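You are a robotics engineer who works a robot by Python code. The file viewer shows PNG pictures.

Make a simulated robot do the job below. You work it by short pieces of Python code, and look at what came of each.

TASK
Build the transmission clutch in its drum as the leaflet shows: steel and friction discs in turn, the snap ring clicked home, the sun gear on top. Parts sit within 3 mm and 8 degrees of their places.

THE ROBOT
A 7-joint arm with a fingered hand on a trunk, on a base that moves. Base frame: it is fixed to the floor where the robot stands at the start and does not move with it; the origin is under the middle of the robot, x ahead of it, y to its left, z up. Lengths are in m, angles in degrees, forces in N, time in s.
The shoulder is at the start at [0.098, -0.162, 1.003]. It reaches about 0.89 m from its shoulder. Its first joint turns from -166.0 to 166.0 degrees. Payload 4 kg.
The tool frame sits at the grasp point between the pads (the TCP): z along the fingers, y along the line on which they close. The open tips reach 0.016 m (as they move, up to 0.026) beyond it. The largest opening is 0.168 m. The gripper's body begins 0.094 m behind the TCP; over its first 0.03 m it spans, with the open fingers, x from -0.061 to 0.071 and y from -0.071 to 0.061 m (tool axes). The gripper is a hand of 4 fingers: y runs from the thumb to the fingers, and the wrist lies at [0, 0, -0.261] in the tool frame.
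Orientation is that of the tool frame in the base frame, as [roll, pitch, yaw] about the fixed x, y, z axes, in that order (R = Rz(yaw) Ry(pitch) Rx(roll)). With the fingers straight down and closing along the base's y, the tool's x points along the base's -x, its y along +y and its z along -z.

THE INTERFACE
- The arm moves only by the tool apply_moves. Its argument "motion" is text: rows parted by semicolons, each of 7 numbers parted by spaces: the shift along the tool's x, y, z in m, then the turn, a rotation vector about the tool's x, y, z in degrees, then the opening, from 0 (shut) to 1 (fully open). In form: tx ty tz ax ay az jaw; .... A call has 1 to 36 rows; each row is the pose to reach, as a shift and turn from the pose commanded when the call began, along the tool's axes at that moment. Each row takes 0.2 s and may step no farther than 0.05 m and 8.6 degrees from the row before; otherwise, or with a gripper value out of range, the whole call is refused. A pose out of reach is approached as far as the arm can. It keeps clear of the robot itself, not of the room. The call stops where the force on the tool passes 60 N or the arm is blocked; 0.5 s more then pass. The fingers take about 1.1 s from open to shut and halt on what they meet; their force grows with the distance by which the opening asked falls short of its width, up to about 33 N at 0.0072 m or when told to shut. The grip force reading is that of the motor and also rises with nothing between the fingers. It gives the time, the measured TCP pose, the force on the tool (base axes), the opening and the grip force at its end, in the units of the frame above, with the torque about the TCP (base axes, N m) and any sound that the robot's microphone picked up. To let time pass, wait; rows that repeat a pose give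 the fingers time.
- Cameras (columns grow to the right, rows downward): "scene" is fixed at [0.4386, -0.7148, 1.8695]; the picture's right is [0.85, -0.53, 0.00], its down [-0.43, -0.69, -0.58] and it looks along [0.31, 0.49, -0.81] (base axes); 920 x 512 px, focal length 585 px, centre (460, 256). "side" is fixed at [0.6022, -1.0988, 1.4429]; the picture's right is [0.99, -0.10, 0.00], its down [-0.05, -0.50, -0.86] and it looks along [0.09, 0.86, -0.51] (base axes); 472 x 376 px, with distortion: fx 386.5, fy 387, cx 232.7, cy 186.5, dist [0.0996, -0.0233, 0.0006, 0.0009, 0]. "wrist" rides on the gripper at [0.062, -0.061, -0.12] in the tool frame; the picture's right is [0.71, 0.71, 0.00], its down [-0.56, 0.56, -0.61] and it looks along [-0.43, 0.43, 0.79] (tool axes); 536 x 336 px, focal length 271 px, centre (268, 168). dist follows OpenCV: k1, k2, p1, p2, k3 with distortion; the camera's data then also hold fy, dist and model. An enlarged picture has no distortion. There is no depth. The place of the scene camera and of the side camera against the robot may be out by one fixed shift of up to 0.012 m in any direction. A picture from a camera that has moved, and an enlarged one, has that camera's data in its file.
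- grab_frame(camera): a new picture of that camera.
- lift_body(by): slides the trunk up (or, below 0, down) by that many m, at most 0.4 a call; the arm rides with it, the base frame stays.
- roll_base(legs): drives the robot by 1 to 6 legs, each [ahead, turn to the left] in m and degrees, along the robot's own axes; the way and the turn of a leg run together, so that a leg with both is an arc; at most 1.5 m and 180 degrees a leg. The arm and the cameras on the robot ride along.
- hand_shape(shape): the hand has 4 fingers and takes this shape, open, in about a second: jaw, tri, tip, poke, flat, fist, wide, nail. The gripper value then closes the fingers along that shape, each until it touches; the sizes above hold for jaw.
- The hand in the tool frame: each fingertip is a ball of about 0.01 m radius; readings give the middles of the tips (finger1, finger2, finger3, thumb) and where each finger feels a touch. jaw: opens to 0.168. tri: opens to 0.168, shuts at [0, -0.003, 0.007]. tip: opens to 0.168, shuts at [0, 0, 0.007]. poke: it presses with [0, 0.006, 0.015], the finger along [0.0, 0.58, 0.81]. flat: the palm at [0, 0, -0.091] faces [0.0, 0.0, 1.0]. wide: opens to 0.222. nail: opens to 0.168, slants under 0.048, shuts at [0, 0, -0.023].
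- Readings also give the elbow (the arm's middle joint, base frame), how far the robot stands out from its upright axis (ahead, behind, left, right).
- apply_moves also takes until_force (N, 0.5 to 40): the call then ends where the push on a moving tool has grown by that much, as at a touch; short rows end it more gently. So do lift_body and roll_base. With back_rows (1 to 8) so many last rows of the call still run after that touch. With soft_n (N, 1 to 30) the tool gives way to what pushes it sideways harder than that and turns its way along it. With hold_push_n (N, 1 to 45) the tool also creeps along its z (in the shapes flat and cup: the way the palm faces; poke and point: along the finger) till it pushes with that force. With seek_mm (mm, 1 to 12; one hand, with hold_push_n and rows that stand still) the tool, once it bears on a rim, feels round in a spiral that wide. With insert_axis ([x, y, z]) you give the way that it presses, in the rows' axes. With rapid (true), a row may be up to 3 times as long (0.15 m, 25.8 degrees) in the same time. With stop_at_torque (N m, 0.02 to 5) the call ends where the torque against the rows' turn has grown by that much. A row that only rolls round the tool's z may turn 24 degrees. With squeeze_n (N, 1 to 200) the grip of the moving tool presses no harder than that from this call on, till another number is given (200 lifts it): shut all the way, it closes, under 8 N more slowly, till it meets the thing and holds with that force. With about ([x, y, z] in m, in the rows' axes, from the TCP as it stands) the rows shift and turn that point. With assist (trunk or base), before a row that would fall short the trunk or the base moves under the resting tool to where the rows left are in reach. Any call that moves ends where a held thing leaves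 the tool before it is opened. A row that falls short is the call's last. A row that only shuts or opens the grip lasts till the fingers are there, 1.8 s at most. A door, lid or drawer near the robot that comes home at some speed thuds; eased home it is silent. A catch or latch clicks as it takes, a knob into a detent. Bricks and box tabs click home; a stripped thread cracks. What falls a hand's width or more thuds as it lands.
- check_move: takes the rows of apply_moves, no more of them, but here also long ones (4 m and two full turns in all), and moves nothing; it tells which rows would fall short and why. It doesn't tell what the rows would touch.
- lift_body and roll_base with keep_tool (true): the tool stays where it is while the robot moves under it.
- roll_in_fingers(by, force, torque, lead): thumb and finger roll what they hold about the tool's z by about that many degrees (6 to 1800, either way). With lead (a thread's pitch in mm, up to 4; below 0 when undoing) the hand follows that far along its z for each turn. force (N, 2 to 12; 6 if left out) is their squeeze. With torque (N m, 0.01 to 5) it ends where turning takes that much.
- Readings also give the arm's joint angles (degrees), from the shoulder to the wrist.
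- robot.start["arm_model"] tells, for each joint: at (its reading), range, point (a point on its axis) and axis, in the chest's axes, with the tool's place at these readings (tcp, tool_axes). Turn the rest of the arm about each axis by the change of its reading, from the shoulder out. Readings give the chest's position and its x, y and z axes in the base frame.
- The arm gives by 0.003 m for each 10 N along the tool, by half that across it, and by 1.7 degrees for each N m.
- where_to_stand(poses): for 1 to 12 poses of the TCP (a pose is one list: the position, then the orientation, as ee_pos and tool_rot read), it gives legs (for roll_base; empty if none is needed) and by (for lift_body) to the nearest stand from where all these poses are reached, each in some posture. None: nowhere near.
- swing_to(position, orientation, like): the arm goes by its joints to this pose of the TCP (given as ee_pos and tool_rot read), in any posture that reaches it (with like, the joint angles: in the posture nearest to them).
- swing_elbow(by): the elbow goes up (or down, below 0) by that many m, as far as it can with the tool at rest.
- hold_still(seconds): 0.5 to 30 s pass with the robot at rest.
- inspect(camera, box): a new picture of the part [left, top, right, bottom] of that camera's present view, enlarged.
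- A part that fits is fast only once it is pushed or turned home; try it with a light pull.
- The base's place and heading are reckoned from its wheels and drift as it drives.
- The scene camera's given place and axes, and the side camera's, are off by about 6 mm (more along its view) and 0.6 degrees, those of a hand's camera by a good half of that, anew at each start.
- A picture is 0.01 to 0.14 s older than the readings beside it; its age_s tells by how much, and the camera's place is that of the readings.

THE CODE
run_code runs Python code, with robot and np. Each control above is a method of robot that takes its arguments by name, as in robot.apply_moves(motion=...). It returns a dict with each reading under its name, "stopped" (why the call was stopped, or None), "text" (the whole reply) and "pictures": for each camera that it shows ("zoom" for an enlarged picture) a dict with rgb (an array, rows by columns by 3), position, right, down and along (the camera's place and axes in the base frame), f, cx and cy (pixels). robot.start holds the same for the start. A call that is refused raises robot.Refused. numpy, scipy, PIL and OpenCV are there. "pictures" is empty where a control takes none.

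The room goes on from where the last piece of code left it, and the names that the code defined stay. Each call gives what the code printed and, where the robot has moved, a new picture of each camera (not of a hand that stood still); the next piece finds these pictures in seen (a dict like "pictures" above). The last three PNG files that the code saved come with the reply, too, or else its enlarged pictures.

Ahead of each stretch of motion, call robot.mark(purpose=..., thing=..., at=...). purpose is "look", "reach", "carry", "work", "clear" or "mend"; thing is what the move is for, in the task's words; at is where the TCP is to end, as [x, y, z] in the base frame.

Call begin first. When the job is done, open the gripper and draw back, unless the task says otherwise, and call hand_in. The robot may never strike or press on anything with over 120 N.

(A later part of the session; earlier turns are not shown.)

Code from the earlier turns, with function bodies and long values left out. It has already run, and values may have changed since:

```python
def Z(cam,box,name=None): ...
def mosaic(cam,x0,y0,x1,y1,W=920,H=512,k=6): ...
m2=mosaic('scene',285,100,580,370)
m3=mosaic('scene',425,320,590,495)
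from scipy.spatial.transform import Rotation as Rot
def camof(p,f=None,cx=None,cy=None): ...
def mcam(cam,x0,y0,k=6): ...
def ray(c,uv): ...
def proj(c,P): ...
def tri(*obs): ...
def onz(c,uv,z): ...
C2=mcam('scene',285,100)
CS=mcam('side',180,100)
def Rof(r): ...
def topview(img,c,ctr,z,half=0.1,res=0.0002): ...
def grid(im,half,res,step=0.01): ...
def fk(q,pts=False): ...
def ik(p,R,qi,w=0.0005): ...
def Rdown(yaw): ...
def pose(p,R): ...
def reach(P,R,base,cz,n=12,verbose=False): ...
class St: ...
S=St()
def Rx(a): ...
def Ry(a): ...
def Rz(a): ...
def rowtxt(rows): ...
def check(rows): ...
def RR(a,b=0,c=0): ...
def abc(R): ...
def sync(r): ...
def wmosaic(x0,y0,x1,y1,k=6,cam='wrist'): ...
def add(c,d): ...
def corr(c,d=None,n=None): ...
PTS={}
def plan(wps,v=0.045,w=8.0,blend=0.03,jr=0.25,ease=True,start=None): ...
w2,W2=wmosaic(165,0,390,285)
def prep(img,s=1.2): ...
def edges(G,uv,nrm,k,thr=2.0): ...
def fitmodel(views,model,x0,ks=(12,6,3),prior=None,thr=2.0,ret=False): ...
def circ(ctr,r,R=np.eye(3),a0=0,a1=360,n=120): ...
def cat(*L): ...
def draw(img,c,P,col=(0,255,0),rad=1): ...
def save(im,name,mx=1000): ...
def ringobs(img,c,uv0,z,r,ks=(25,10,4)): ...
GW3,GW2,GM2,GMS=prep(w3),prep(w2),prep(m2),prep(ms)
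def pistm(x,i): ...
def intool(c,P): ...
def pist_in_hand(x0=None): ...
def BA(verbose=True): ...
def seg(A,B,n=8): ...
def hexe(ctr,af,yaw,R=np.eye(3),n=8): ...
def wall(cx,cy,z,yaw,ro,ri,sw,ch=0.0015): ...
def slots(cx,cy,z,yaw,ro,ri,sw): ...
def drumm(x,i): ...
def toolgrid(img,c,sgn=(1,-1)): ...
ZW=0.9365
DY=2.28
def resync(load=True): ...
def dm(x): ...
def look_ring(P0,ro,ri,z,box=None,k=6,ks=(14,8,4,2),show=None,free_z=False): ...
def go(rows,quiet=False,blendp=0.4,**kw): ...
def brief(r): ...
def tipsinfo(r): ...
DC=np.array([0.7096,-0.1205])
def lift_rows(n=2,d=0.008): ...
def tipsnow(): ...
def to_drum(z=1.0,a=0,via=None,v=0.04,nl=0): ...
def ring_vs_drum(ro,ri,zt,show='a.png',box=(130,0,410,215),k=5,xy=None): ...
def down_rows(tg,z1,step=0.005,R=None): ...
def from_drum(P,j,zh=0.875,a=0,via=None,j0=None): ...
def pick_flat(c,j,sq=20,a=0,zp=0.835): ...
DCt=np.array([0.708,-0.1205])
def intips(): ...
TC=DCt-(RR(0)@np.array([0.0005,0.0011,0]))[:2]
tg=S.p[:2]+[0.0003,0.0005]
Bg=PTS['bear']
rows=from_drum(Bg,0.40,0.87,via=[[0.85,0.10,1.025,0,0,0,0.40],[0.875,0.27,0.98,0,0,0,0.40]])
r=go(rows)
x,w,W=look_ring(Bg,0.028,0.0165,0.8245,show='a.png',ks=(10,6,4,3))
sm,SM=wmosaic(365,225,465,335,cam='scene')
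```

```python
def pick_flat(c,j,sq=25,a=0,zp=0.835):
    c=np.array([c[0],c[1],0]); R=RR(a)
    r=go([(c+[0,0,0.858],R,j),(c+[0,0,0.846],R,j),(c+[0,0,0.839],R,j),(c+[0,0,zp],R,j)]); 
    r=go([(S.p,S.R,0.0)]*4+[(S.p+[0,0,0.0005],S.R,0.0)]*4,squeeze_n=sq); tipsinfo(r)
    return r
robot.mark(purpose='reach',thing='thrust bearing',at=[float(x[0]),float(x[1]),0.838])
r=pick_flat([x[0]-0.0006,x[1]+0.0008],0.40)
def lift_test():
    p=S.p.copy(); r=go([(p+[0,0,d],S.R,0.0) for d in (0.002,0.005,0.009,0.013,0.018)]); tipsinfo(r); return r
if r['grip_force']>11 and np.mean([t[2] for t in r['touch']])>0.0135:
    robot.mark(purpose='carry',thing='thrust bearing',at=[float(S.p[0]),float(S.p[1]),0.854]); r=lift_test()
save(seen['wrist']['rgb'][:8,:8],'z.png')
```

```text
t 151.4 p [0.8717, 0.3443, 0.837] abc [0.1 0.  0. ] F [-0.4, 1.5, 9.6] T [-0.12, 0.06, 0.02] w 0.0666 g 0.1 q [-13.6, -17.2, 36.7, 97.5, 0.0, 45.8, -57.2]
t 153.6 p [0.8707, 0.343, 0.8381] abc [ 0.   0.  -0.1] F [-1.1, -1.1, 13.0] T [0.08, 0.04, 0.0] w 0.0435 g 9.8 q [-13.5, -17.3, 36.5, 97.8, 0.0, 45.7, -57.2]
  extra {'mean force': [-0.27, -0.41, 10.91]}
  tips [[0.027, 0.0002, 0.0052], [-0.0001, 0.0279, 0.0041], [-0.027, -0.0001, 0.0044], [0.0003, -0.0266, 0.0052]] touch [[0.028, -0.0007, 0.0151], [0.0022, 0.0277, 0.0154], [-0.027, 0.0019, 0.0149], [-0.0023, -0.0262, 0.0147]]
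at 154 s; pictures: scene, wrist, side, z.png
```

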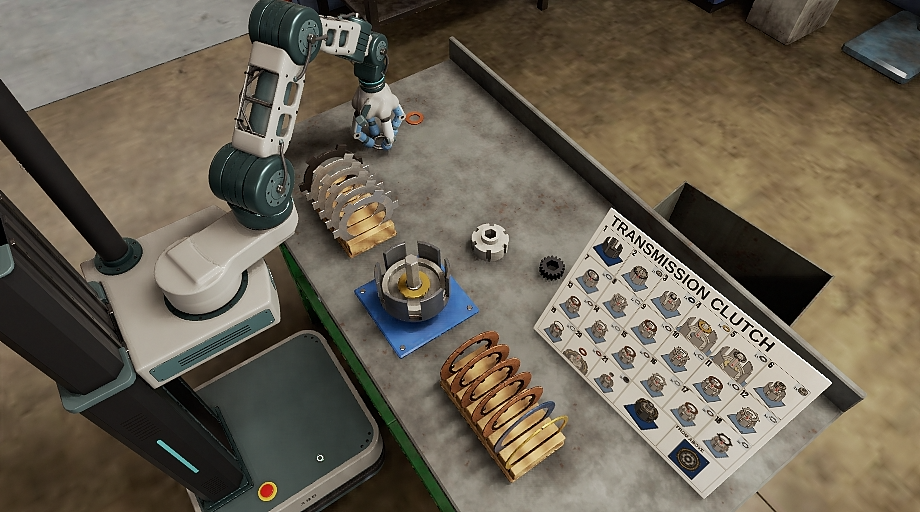

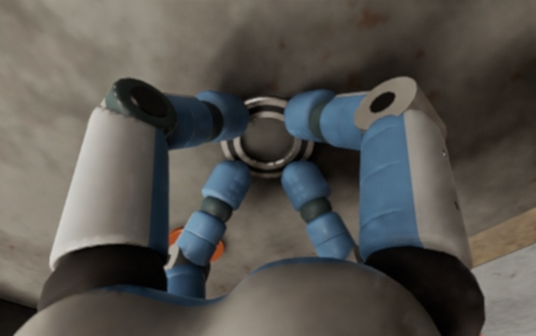

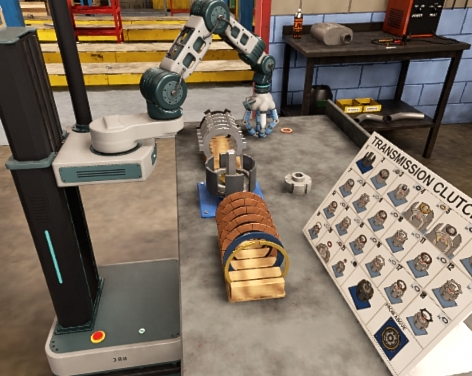

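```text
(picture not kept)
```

```python
robot.mark(purpose='carry',thing='thrust bearing',at=[float(DCt[0]),float(DCt[1]),0.912])
r=lift_test()
if not r['stopped']:
    TC=DCt-(RR(0)@intips())[:2]+[0.0002,0]
    rows=to_drum(1.0,via=[[0.875,0.27,0.98,0,0,0,0.0],[0.85,0.10,1.025,0,0,0,0.0]])
    r=go(rows); tipsinfo(r); d=ring_vs_drum(0.028,0.0165,0.013)
```

```text
t 155.1 p [0.8696, 0.3426, 0.852] abc [-0.1 -0.2  0.1] F [-0.6, -0.2, -1.1] T [-0.03, 0.0, -0.03] w 0.0431 g 22.4 q [-13.5, -17.3, 34.6, 97.7, 0.0, 47.8, -57.2]
  tips [[0.027, 0.0002, 0.0052], [-0.0003, 0.0263, 0.0049], [-0.027, -0.0001, 0.0044], [-0.0006, -0.0259, 0.005]] touch [[0.0287, -0.0035, 0.0157], [0.0023, 0.0282, 0.0162], [-0.027, 0.0003, 0.0156], [0.0, -0.0275, 0.0147]]
t 159.1 p [0.7078, -0.1199, 0.997] abc [ 0.   0.1 -0.1] F [0.1, 0.3, -1.1] T [-0.01, -0.07, 0.02] w 0.0429 g 25.0 q [37.6, -10.6, -17.0, 131.5, -0.3, 65.4, -114.8]
  tips [[0.027, 0.0002, 0.0052], [-0.0003, 0.0263, 0.0049], [-0.027, -0.0001, 0.0044], [0.001, -0.0261, 0.0034]] touch [[0.0277, -0.0017, 0.0147], [0.0011, 0.0279, 0.016], [-0.027, 0.0008, 0.0167], [0.0002, -0.0273, 0.0154]]
fit [ 0.7096 -0.1198  0.9813 -0.0264 -0.069 ] n 145 inl 117 med 0.66
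fit [ 0.7087 -0.1209  0.9358] n 161 inl 148 med 0.51
in tool [-0.0017  0.0001  0.0157] tilt [-1.5145 -3.9522] need shift [-0.0008 -0.0012]
at 159 s; pictures: scene, wrist, side, a.png
```

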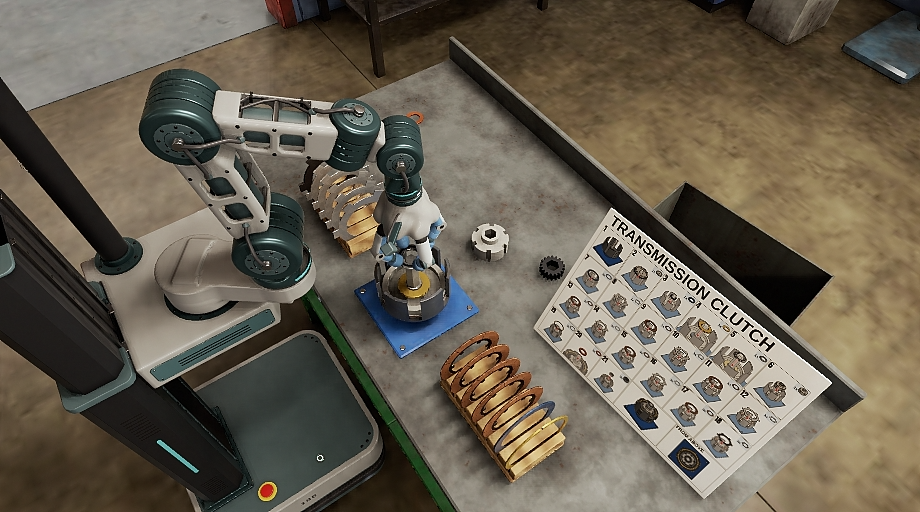

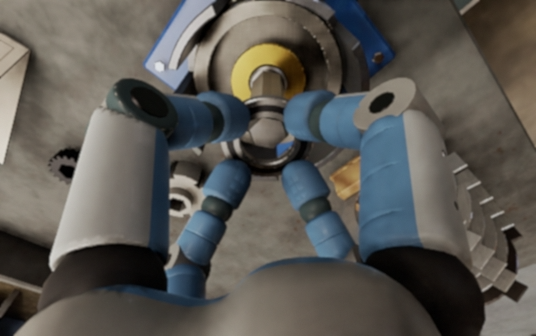

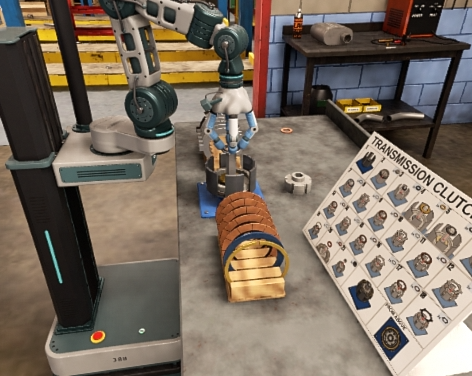

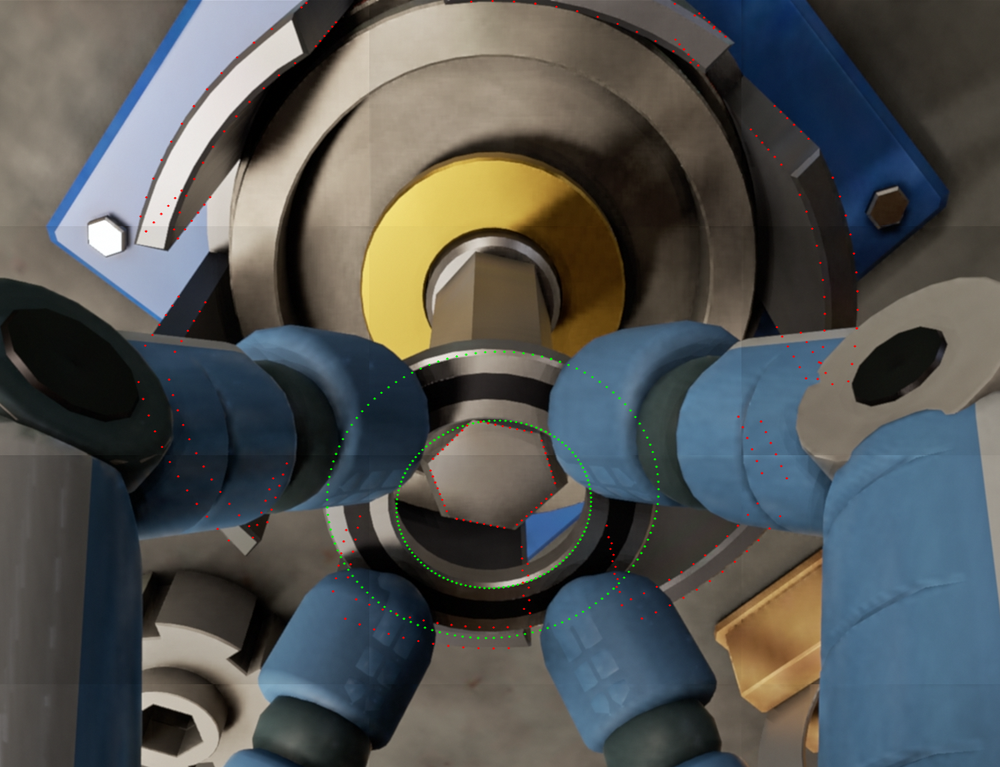

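```python
tg=S.p[:2]+[0.0,-0.0006]
r=go(down_rows(tg,0.910),until_force=5); tipsinfo(r)
if r['ee_pos'][2]<0.9135:
    robot.mark(purpose='clear',thing='thrust bearing',at=[float(S.p[0]),float(S.p[1]),0.92])
    r=go([(S.p,S.R,0.30),(S.p+[0,0,0.006],S.R,0.31)]); tipsinfo(r)
w,W=wmosaic(190,40,350,190,k=5); save(w,'b.png',500)
# hub model from the earlier views
def hubm(x,ro=0.040,rb=0.020,hb=0.012,sw=0.012,sd=0.007):
    c=np.array(x[:3]); L=[circ(c,rb,n=48),hexe(c,0.0255,x[3])]
    cb=c-[0,0,hb]
    for k in range(6):
        a=x[3]+60*k; L.append(circ(cb,ro,a0=a+11,a1=a+51,n=8)); R=Rz(a)
        for sg in (-1,1): L.append(seg(cb+R@[ro-sd,sg*sw/2,0],cb+R@[ro-0.0005,sg*sw/2,0],4))
        L.append(seg(cb+R@[ro-sd,-sw/2,0],cb+R@[ro-sd,sw/2,0],4))
    return cat(*L)
Hb=PTS['hub']
xh=fitmodel([(GW2,corr(W2)),(GM2,corr(C2)),(GMS,corr(CS))],lambda x,i:hubm(x[:4],*x[4:]),[*Hb,-7.5,0.040,0.020,0.012,0.011,0.007],ks=(5,4,3,2))
save(np.hstack([draw(m2,corr(C2),hubm(xh[:4],*xh[4:])[0])[720:990,1090:1370],draw(w2,corr(W2),hubm(xh[:4],*xh[4:])[0])[945:1215,30:310]]).repeat(2,0).repeat(2,1),'a.png',1200)
```

```text
t 163.4 p [0.7081, -0.1219, 0.9139] abc [ 0.   0.1 -0.1] F [-0.6, 0.3, -0.6] T [0.0, 0.0, -0.01] w 0.0429 g 25.5 q [37.9, -10.9, -7.3, 141.3, -0.1, 45.9, -114.9]
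  extra {'stopped in row 18': "the force on the tool changed by as much as was asked; the commanded pose now lies on the row's line, as far along as the tool got"}
  tips [[0.027, 0.0002, 0.0052], [-0.0003, 0.0263, 0.0049], [-0.027, -0.0001, 0.0044], [0.001, -0.0261, 0.0034]] touch [[0.0278, -0.0016, 0.0155], [-0.0002, 0.0283, 0.016], [-0.0265, -0.0004, 0.0159], [0.0001, -0.0271, 0.0151]]
fit [ 0.9204 -0.0833  0.8665 -8.9509  0.0406  0.0198  0.0141  0.0106  0.0069] n 623 inl 582 med 0.51
at 163 s; pictures: scene, wrist, side, b.png, a.png
```

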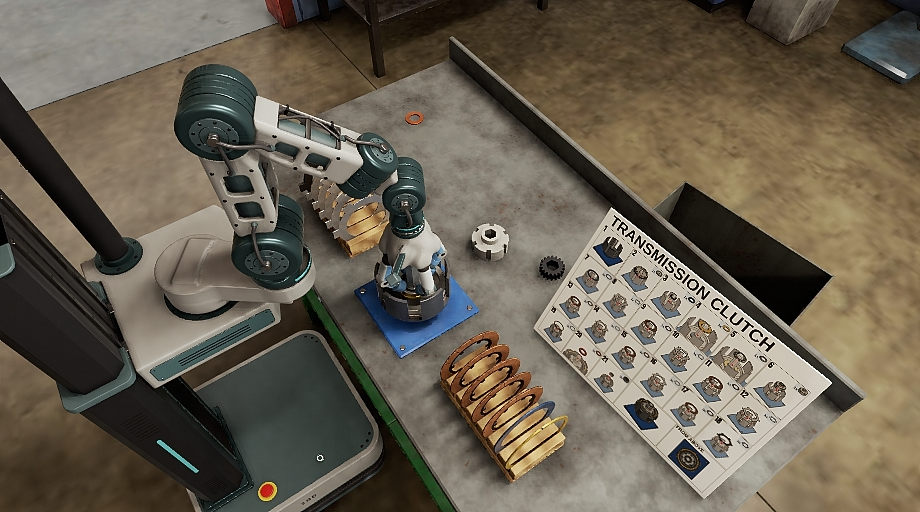

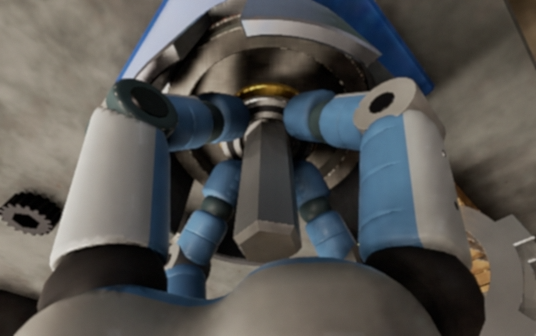

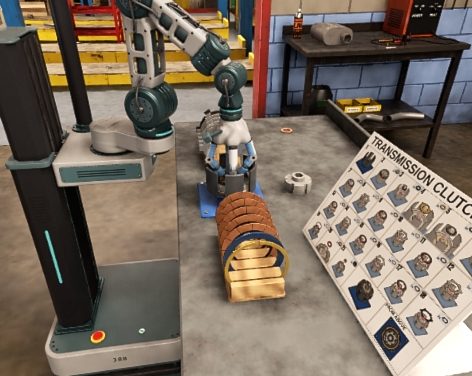

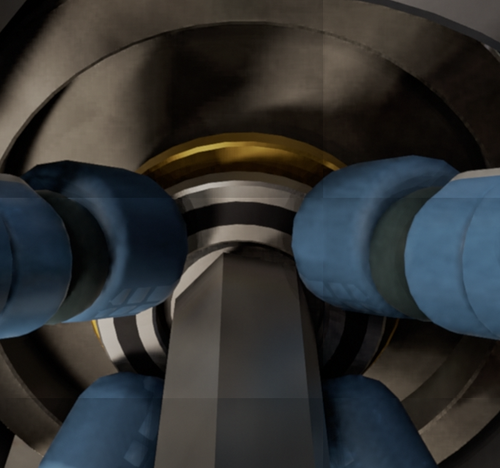

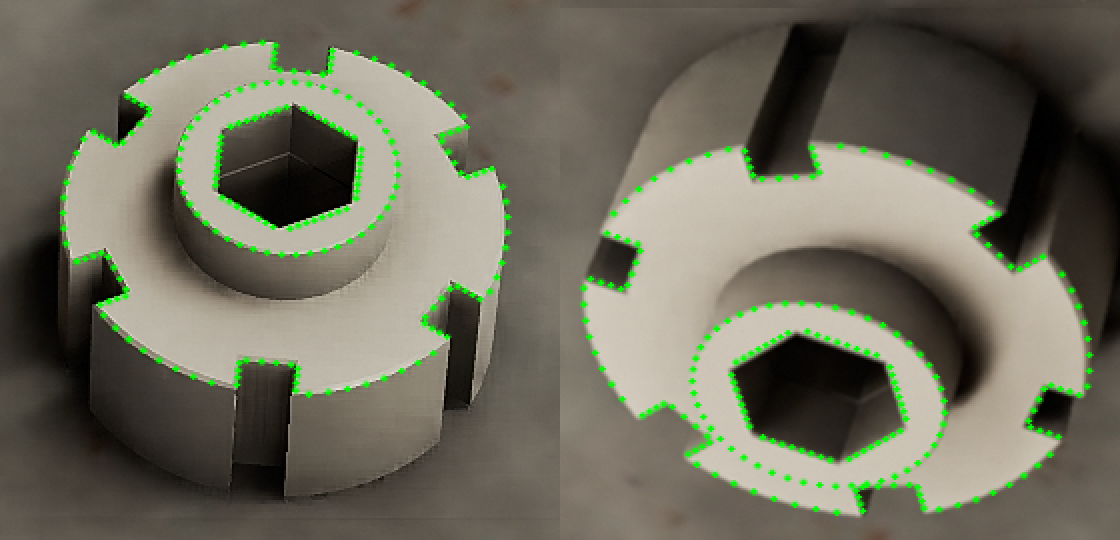

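```python
tg=S.p[:2]+[0.0,0.0011]
r=go([(np.array([*tg,S.p[2]]),S.R,0.0)]+[(np.array([*tg,z]),S.R,0.0) for z in (0.912,0.910,0.9085)],until_force=5); tipsinfo(r)
if r['ee_pos'][2]<0.9125:
    robot.mark(purpose='clear',thing='thrust bearing',at=[float(S.p[0]),float(S.p[1]),0.92])
    r=go([(S.p,S.R,0.29),(S.p+[0,0,0.006],S.R,0.30)]); tipsinfo(r)
w,W=wmosaic(190,40,350,190,k=5); save(w,'b.png',500)
```

```text
t 165.0 p [0.7087, -0.1212, 0.9115] abc [ 0.   0.1 -0.1] F [-0.1, -0.3, 0.5] T [0.08, -0.02, -0.01] w 0.0429 g 25.1 q [37.8, -10.9, -6.9, 141.7, -0.2, 45.1, -114.8]
  extra {'stopped in row 4': "the force on the tool changed by as much as was asked; the commanded pose now lies on the row's line, as far along as the tool got"}
  tips [[0.027, 0.0002, 0.0052], [-0.0003, 0.0263, 0.0049], [-0.027, -0.0001, 0.0044], [0.001, -0.0261, 0.0034]] touch [[0.0288, -0.0009, 0.0152], [0.0007, 0.0282, 0.0159], [-0.0268, 0.0002, 0.0155], [0.0001, -0.026, 0.0152]]
t 166.3 p [0.7076, -0.1213, 0.9171] abc [-0.   0.  -0.1] F [-0.4, 0.9, 0.2] T [-0.01, 0.03, 0.01] w 0.0503 g 0.1 q [37.8, -11.0, -8.1, 141.3, 0.0, 46.6, -114.8]
  tips [[0.0357, -0.0003, 0.0063], [0.0003, 0.035, 0.0072], [-0.0359, -0.0001, 0.0079], [0.0004, -0.0357, 0.0062]] touch None
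at 166 s; pictures: scene, wrist, side, b.png
```

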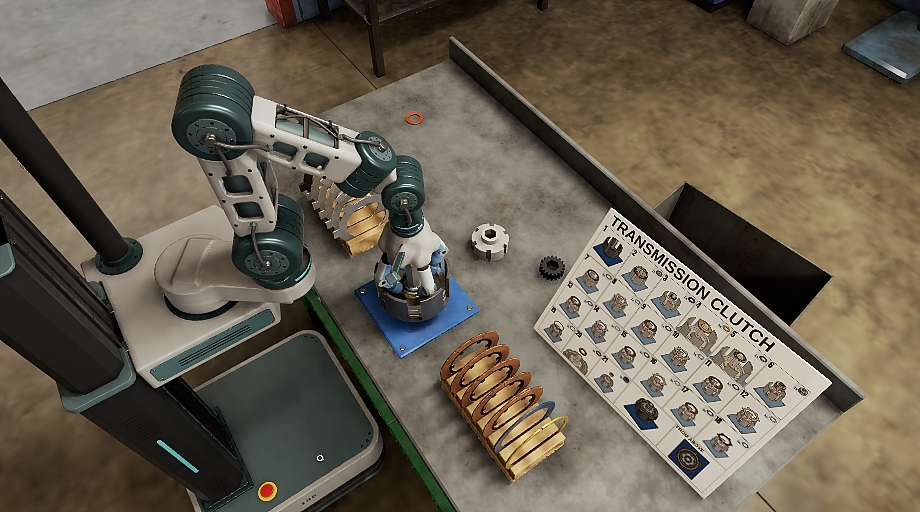

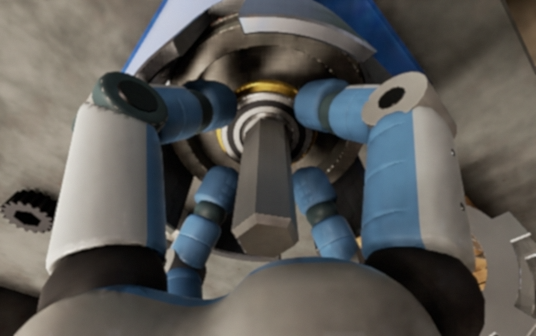

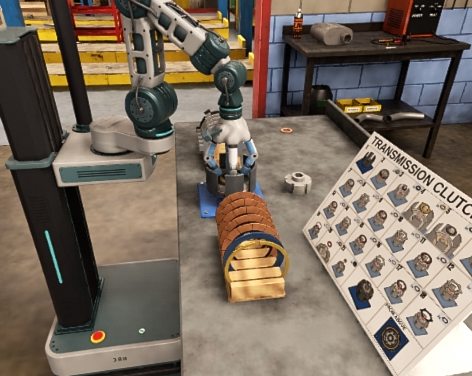

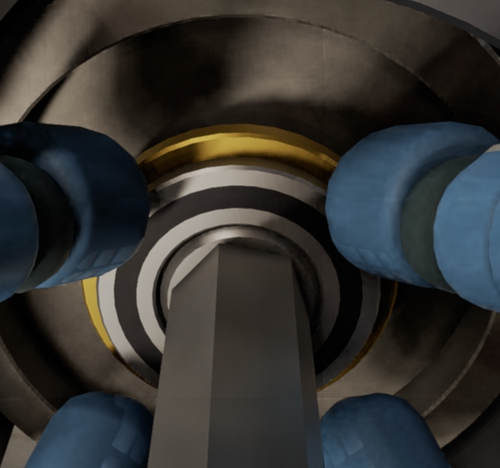

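```python
aH=xh[3]-DY
robot.mark(purpose='reach',thing='hub',at=[float(xh[0]),float(xh[1]),0.872])
rows=from_drum(xh[:2],0.34,0.90,a=aH); r=go(rows); tipsinfo(r)
w,W=wmosaic(170,20,370,220,k=5); G=prep(w)
HP=dict(ro=0.0405,rb=0.020,hb=0.014,sw=0.0106,sd=0.007)
xh2=fitmodel([(G,corr(W))],lambda x,i:hubm(x,**HP),xh[:4],ks=(14,8,4,2))
save(draw(w,corr(W),hubm(xh2,**HP)[0]),'a.png',800)
sm,SM=wmosaic(365,225,465,335,cam='scene'); cc=corr(SM); Gs=prep(sm)
xs=fitmodel([(Gs,cc)],lambda x,i:dm(x),[0.7087,-0.1225,0.9401],ks=(4,2),thr=3)
for nm,rr,z0 in [('yellow',0.032,0.894),('bearing',0.028,0.898)]:
    xq=fitmodel([(Gs,cc)],lambda x,i:circ([xs[0],xs[1],x[0]],rr),[z0+0.0036],ks=(4,3,2)); print(nm,'top below wall',xs[2]-xq[0])
    sm=draw(sm,cc,circ([xs[0],xs[1],xq[0]],rr,n=60)[0])
save(sm,'c.png')
```

```text
t 168.8 p [0.9207, -0.0839, 0.8983] abc [-11.5   0.1   0.2] F [0.2, -0.2, 1.0] T [0.0, -0.02, 0.01] w 0.0555 g 0.1 q [23.5, -7.9, 29.7, 95.1, -0.2, 55.5, -92.0]
  tips [[0.0378, 0.0009, 0.0072], [0.0003, 0.0375, 0.0069], [-0.0369, 0.0003, 0.0064], [-0.0002, -0.0376, 0.0069]] touch None
fit [ 0.9206 -0.0832  0.8639 -8.978 ] n 173 inl 151 med 0.48
fit [ 0.7088 -0.1224  0.9398] n 276 inl 254 med 0.47
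fit [0.8933] n 104 inl 91 med 0.37
yellow top below wall 0.04650026725874801
fit [0.8982] n 101 inl 84 med 0.46
bearing top below wall 0.04158644411975121
at 169 s; pictures: scene, wrist, side, a.png, c.png
```

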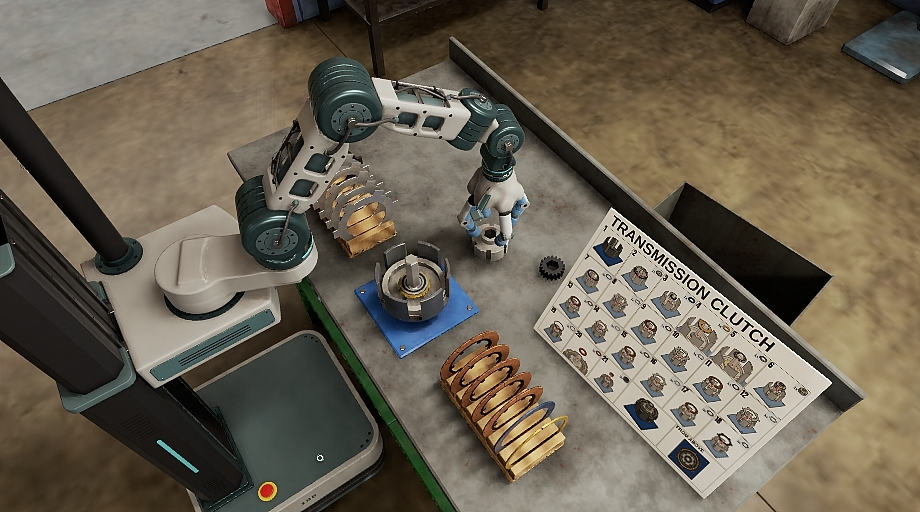

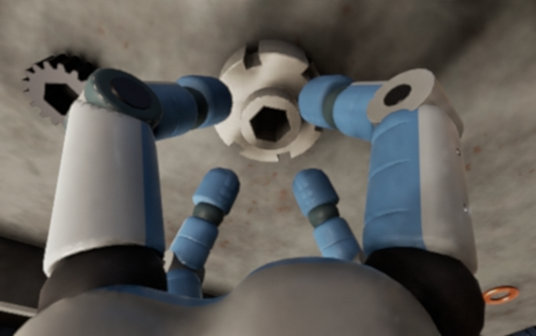

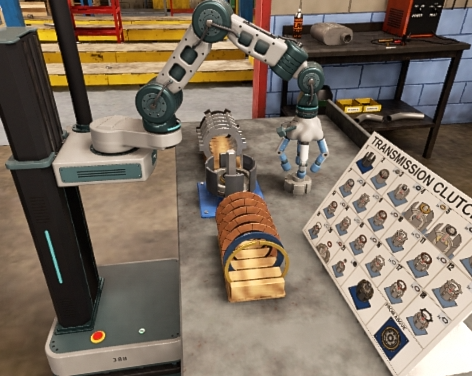

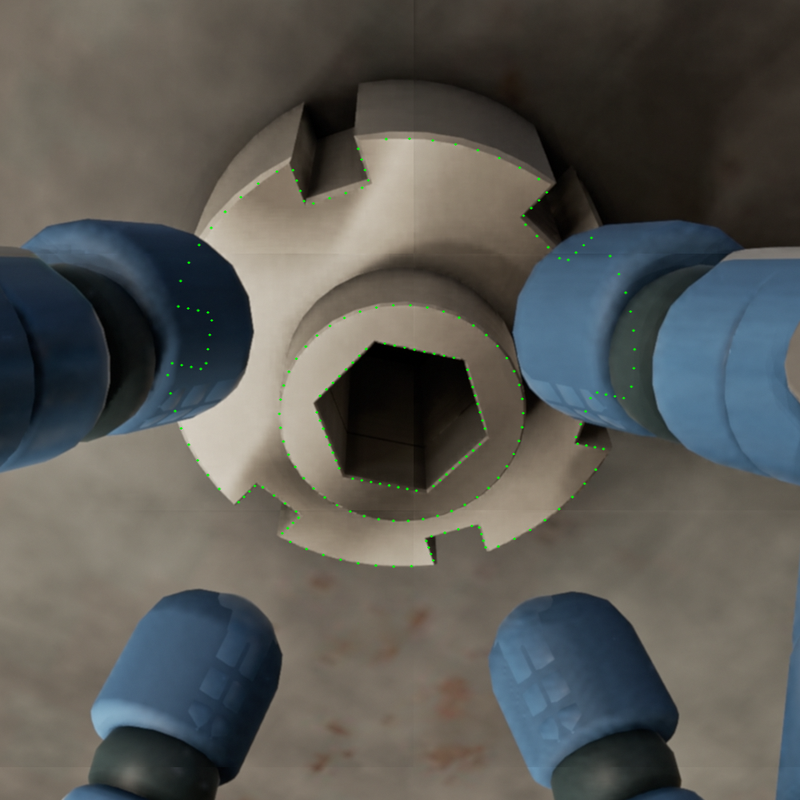

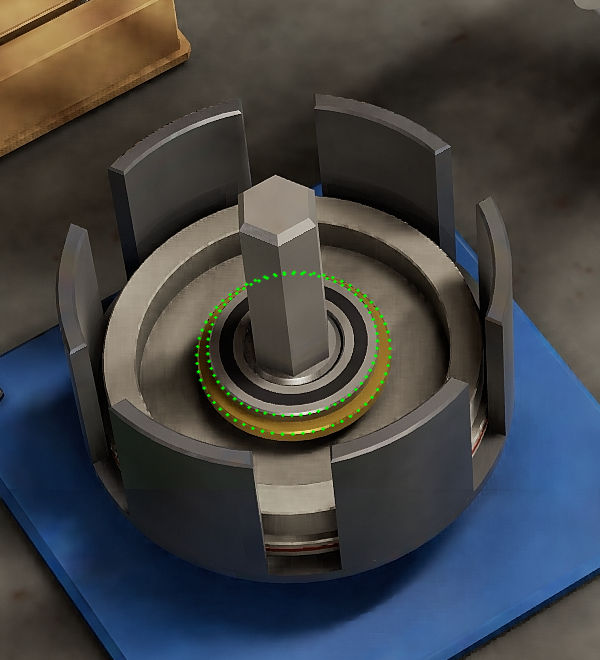

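```python
c=np.array([xh2[0]-0.0008,xh2[1]+0.0002,0]); Rh=RR(aH)
r=go([(c+[0,0,0.888],Rh,0.33),(c+[0,0,0.877],Rh,0.33)]); 
r=go([(S.p-[0,0,0.002*k],Rh,0.33) for k in range(1,6)],until_force=2.5); tipsinfo(r)
r=go([(S.p+[0,0,0.0005],S.R,0.0)]*5,squeeze_n=30); tipsinfo(r)
save(seen['wrist']['rgb'][:8,:8],'z.png')
```

```text
t 169.6 p [0.9204, -0.0834, 0.8762] abc [-11.5   0.2   0.2] F [-0.2, 0.4, 0.5] T [0.01, -0.01, 0.0] w 0.0548 g 0.1 q [23.5, -8.0, 31.9, 96.4, -0.2, 51.9, -91.9]
t 171.2 p [0.9205, -0.0835, 0.8696] abc [-10.8   0.1  -0.3] F [0.2, 0.2, 0.0] T [-0.01, 0.0, 0.0] w 0.0544 g 0.1 q [23.6, -8.2, 32.3, 97.3, 0.0, 50.1, -92.5]
  extra {'stopped in row 5': "the force on the tool changed by as much as was asked; the commanded pose now lies on the row's line, as far along as the tool got"}
  tips [[0.0362, -0.0004, 0.0066], [0.0003, 0.0375, 0.0069], [-0.0369, 0.0003, 0.0064], [-0.0002, -0.0371, 0.0075]] touch [[0.0393, 0.0057, 0.0181], [0.0034, 0.0397, 0.018], None, None]
t 173.5 p [0.9189, -0.0827, 0.8702] abc [-10.9   0.1  -0.2] F [0.3, 0.0, -0.9] T [-0.01, 0.01, -0.06] w 0.0464 g 29.1 q [23.5, -8.2, 32.1, 97.5, 0.0, 50.1, -92.4]
  extra {'mean force': [0.18, 0.09, 0.21]}
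  tips [[0.0292, 0.0003, 0.006], [-0.0002, 0.0252, 0.0025], [-0.0224, 0.0004, 0.0049], [0.0001, -0.0262, 0.0032]] touch [[0.0238, -0.0011, 0.0052], [0.0011, 0.0195, 0.0035], [-0.0167, 0.0013, 0.0049], [0.002, -0.0203, 0.0031]]
at 174 s; pictures: scene, wrist, side, z.png
```

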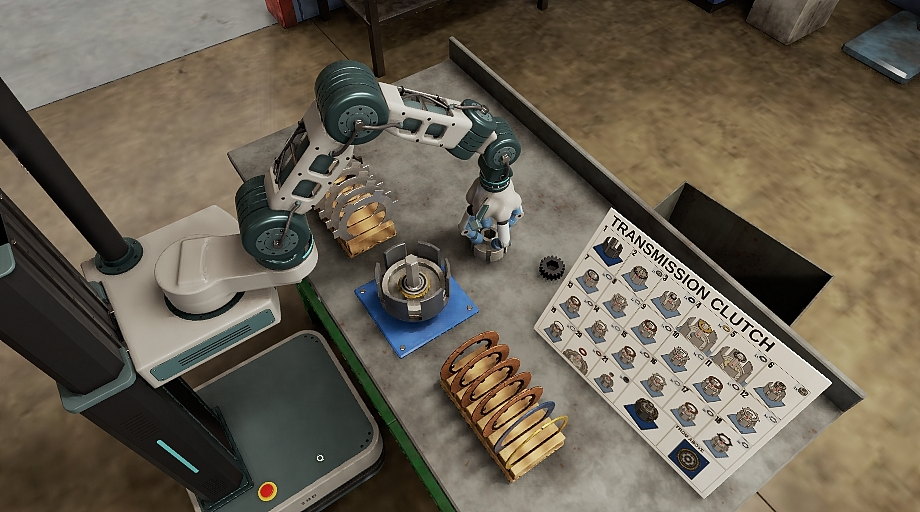

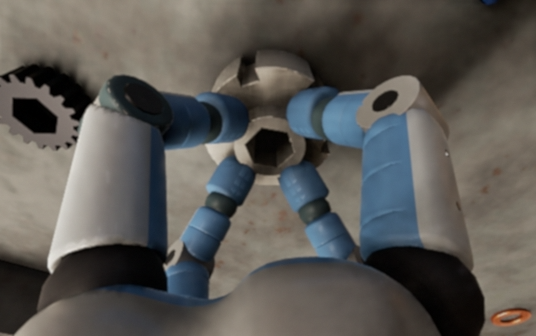

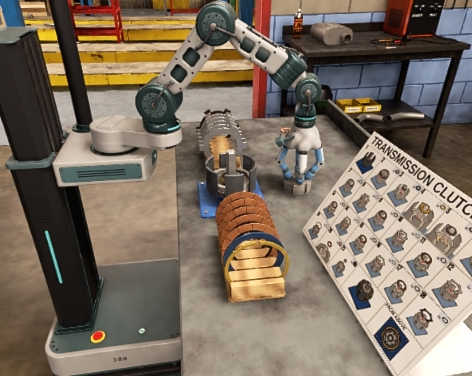

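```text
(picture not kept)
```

```python
robot.mark(purpose='carry',thing='hub',at=[float(S.p[0]),float(S.p[1]),0.89])
r=lift_test()
def hub5(x,i=0):
    R=Rot.from_rotvec([x[4],x[5],0]).as_matrix(); P,T=hubm([0,0,0,x[3]],**HP); return P@R.T+x[:3],T@R.T
def hub_in_hand(yaw,xy=(0.003,-0.001),box=(170,20,370,220),wv=None):
    w,W=wmosaic(*box,k=5) if wv is None else wv; G=prep(w)
    P=W['tp']+W['tR']@np.array([xy[0],xy[1],0.005])
    x=fitmodel([(G,corr(W))],hub5,[*P,yaw,0,0],ks=(14,8,4,2),thr=1.5)
    print('in tool',intool(W,x[:3]),'yaw',x[3],'tilt',np.degrees(x[4:]))
    return x,w,W
x,w,W=hub_in_hand(-9.0); save(draw(w,corr(W),hub5(x)[0]),'a.png',800)
```

```text
t 175.3 p [0.9207, -0.0844, 0.8907] abc [-10.9   0.1  -0.3] F [-0.7, 0.0, -4.1] T [0.02, 0.03, 0.04] w 0.0464 g 30.2 q [23.6, -8.2, 29.7, 96.9, 0.0, 53.0, -92.4]
  tips [[0.0292, 0.0003, 0.006], [-0.0002, 0.0252, 0.0025], [-0.0224, 0.0004, 0.0049], [0.0001, -0.0262, 0.0032]] touch [[0.0234, -0.001, 0.0056], [0.0017, 0.019, 0.0028], [-0.0173, 0.0018, 0.005], [0.0019, -0.019, 0.0032]]
fit [ 0.917  -0.0845  0.8862 -8.1326 -0.0057  0.0003] n 111 inl 97 med 0.5
in tool [ 0.0037 -0.0008  0.0045] yaw -8.132619124268935 tilt [-0.3265  0.0164]
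at 175 s; pictures: scene, wrist, side, a.png
```

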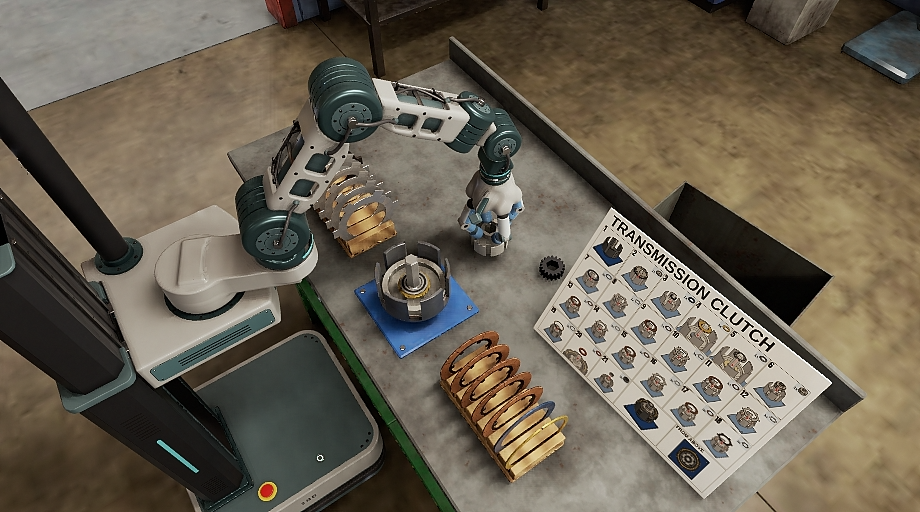

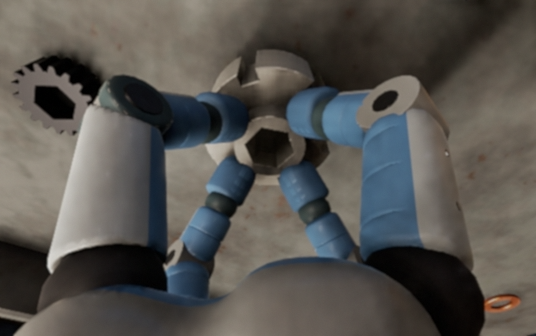

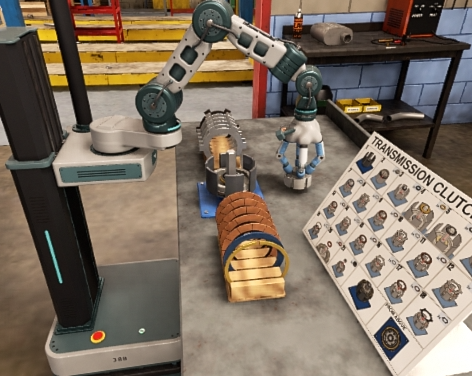

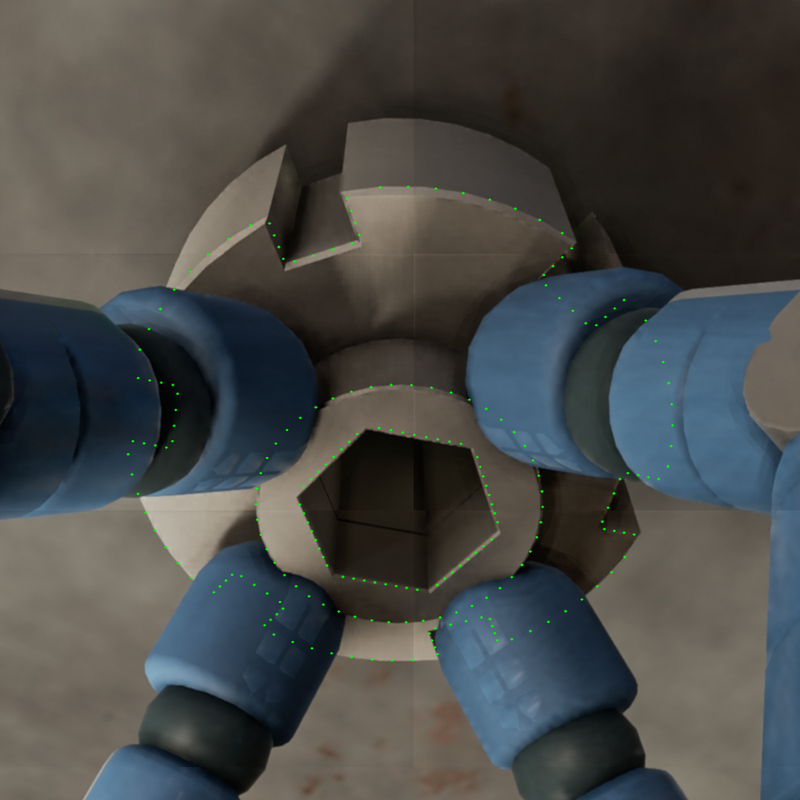

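```python
DCt=np.array([0.708,-0.1207]); TC=DCt+[0.0034,0.0003]
robot.mark(purpose='carry',thing='hub',at=[float(TC[0]),float(TC[1]),1.03])
rows=to_drum(1.03,a=-0.5,via=[[0.87,-0.092,1.0,-8,0,0,0.0]],v=0.035); print(np.array([q[0] for q in rows]))
r=go(rows); tipsinfo(r)
wv=wmosaic(130,0,410,215,k=5)
x,w,W=hub_in_hand(2.3,wv=wv)
xd=fitmodel([(prep(w),corr(W))],lambda x,i:drumm([x[0],x[1],x[2],x[3],0.073,0.067,0.0241,x[2]+0.0372,0.0201],0),[*DC,ZW,DY],ks=(12,8,4,2),thr=3,prior=lambda x:np.r_[(x[2]-ZW)/0.0004])
Rh=Rot.from_rotvec([x[4],x[5],0]).as_matrix(); bot=x[:3]-0.0455*Rh[:,2]
print('bottom',bot,'shift',xd[:2]-bot[:2],'yaw diff',xd[3]-x[3])
save(draw(draw(w,corr(W),hub5(x)[0]),corr(W),dm(xd)[0],(255,0,0)),'a.png',1000)
```

```text
[[ 0.9173 -0.084   0.9008]
 [ 0.9105 -0.0852  0.9243]
 [ 0.8964 -0.0876  0.9537]
 [ 0.8801 -0.0903  0.9819]
 [ 0.8601 -0.0938  1.0075]
 [ 0.8354 -0.0984  1.0284]
 [ 0.8064 -0.1036  1.0416]
 [ 0.7743 -0.1093  1.0438]
 [ 0.7421 -0.115   1.0447]
 [ 0.7193 -0.119   1.0382]
 [ 0.7114 -0.1204  1.03  ]]
t 178.0 p [0.7113, -0.1204, 1.028] abc [-0.5 -0.4 -0.1] F [-0.2, 0.7, -4.6] T [-0.02, -0.04, 0.02] w 0.0464 g 29.8 q [37.6, -11.8, -18.6, 126.4, 0.9, 72.0, -114.2]
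  tips [[0.0292, 0.0003, 0.006], [-0.0002, 0.0252, 0.0025], [-0.0224, 0.0004, 0.0049], [0.0001, -0.0262, 0.0032]] touch [[0.0237, -0.0005, 0.0052], [0.0012, 0.0187, 0.0028], [-0.0162, 0.0005, 0.0044], [0.0022, -0.0204, 0.0034]]
fit [ 0.7078 -0.1212  1.0244  2.8443 -0.0053  0.0013] n 121 inl 106 med 0.64
in tool [ 0.0035 -0.0008  0.0036] yaw 2.8442877344373394 tilt [-0.3057  0.0772]
fit [ 0.7081 -0.1209  0.9383  2.2903] n 68 inl 52 med 0.44
bottom [ 0.7077 -0.1215  0.9789] shift [0.0004 0.0006] yaw diff -0.5539809363820303
at 178 s; pictures: scene, wrist, side, a.png
```

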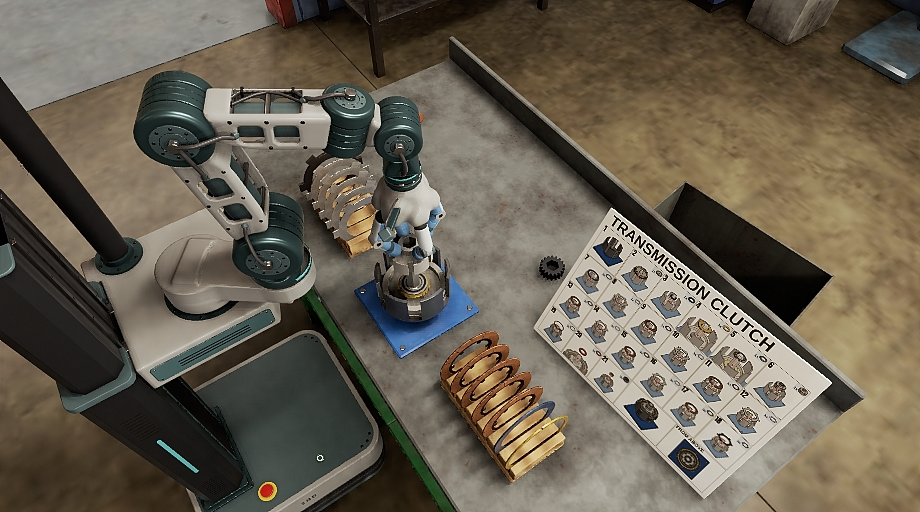

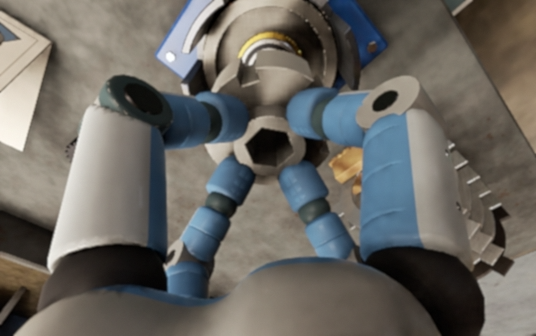

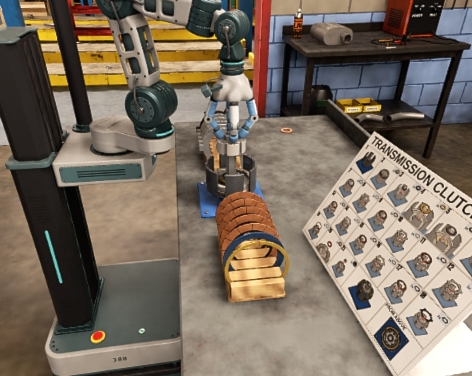

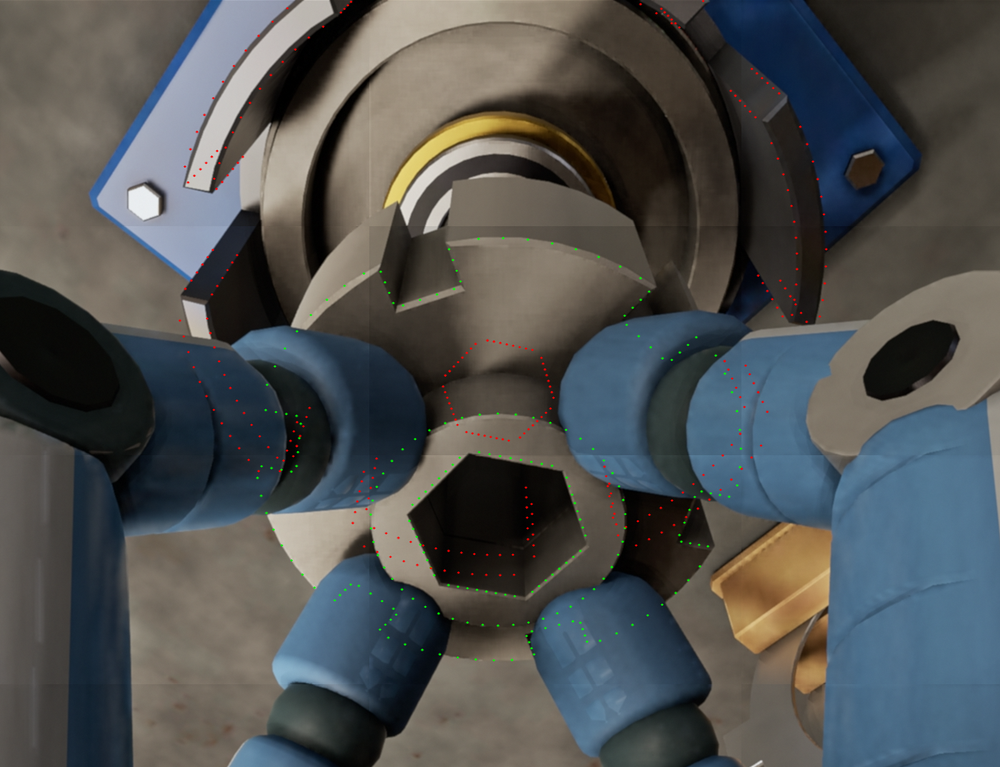

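```python
tg=S.p[:2]+[0.0003,0.0003]
robot.mark(purpose='carry',thing='hub',at=[float(tg[0]),float(tg[1]),0.945])
r=go(down_rows(tg,0.940,0.005,R=RR(-0.9)),until_force=8); tipsinfo(r)
save(seen['wrist']['rgb'][:8,:8],'z.png')
```

```text
t 182.3 p [0.7116, -0.1202, 0.9461] abc [-0.8 -0.4  0. ] F [-1.3, 0.0, 0.5] T [-0.06, -0.03, 0.01] w 0.0464 g 30.3 q [37.7, -12.0, -11.7, 137.9, 0.5, 53.6, -113.2]
  extra {'stopped in row 18': "the force on the tool changed by as much as was asked; the commanded pose now lies on the row's line, as far along as the tool got"}
  tips [[0.0292, 0.0003, 0.006], [-0.0002, 0.0252, 0.0025], [-0.0221, 0.0003, 0.0053], [-0.0003, -0.027, 0.0033]] touch [[0.023, -0.0007, 0.0055], [0.0016, 0.0202, 0.0028], [-0.0159, 0.0, 0.0054], [0.0026, -0.022, 0.003]]
at 182 s; pictures: scene, wrist, side, z.png
```

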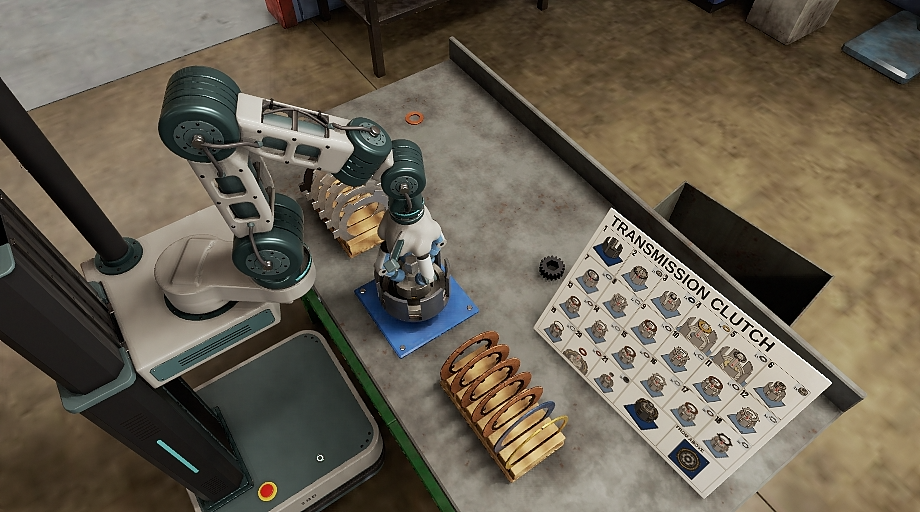

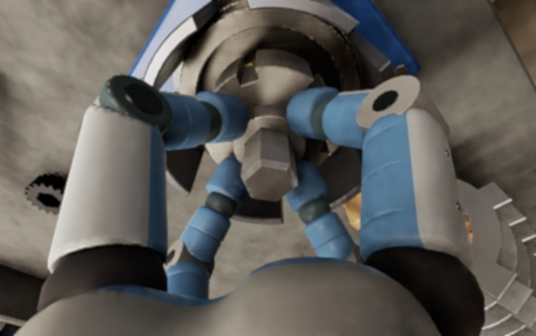

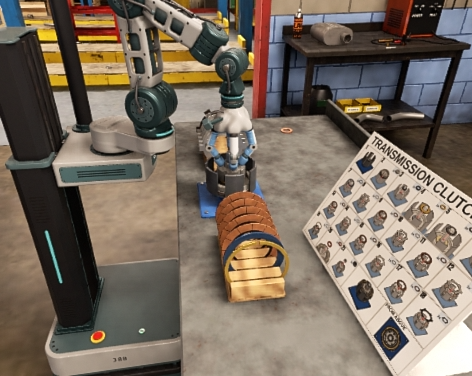

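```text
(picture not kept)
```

```python
s=BA(False)
GM3=prep(m3)
# disc frame: local x along the rack's x, local y up, local z = towards -y (the face seen by the cameras)
def Rrack(lean=0,roll=0,yaw=DY): return Rz(yaw)@Rx(90+lean)@Rz(roll)
def steel2d(ro,ri,rt,tw,n=10):
    L=[circ([0,0,0],ri,n=72)]
    for k in range(6):
        a=60*k;R=Rz(a); L.append(circ([0,0,0],ro,a0=a+12,a1=a+51,n=n))
        L+=[seg(R@[rt,-tw/2,0],R@[rt,tw/2,0],6),seg(R@[ro,-tw/2,0],R@[rt,-tw/2,0],4),seg(R@[ro,tw/2,0],R@[rt,tw/2,0],4)]
    return cat(*L)
def fric2d(ro,ri,rt,tw,rl=None):
    L=[circ([0,0,0],ro,n=120)]
    if rl: L.append(circ([0,0,0],rl,n=90))
    for k in range(6):
        a=60*k;R=Rz(a); L.append(circ([0,0,0],ri,a0=a+10,a1=a+54,n=8))
        L+=[seg(R@[rt,-tw/2,0],R@[rt,tw/2,0],4),seg(R@[ri,-tw/2,0],R@[rt,-tw/2,0],4),seg(R@[ri,tw/2,0],R@[rt,tw/2,0],4)]
    return cat(*L)
def ring2d(ro,ri): return cat(circ([0,0,0],ro,n=120),circ([0,0,0],ri,n=120))
def place(M,c,R,keep=None):
    P,T=M
    if keep is not None: k=keep(P); P,T=P[k],T[k]
    return P@R.T+np.array(c),T@R.T
P0=(PTS['tabL']+PTS['tabR'])/2-[0,0,0.010]; print(P0)
M0=steel2d(0.065,0.043,0.078,0.020); k0=M0[0][:,1]>-0.03
def sm_(x,i): 
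    P,T=steel2d(*x[6:10]); return place((P[k0],T[k0]),x[:3],Rrack(x[3],x[4],x[5]))
xs=fitmodel([(GW2,corr(W2)),(GM2,corr(C2)),(GMS,corr(CS))],sm_,[*P0,0,0,DY,0.065,0.043,0.078,0.020],ks=(8,5,3,2))
a=draw(m2,corr(C2),sm_(xs,0)[0])[500:900,260:720]; b=draw(w2,corr(W2),sm_(xs,0)[0])[950:1410,800:1300]
save(a.repeat(2,0).repeat(2,1),'a.png'); save(b.repeat(2,0).repeat(2,1),'b.png')
print('gap',PTS['gap'])
```

```text
cost 28.2 195 he [-0.      0.001  -0.003  -0.0052 -0.0004 -0.0039] sd [0.0009 0.001  0.0022 0.0022 0.0021 0.0032]
[0.7018 0.0676 0.9037]
fit [0.7014 0.0666 0.9039 1.2003 0.1698 2.1176 0.0661 0.047  0.0783 0.0223] n 414 inl 394 med 0.49
gap [ 0.725  -0.5086  0.9602]
at 182 s; pictures: a.png, b.png
```

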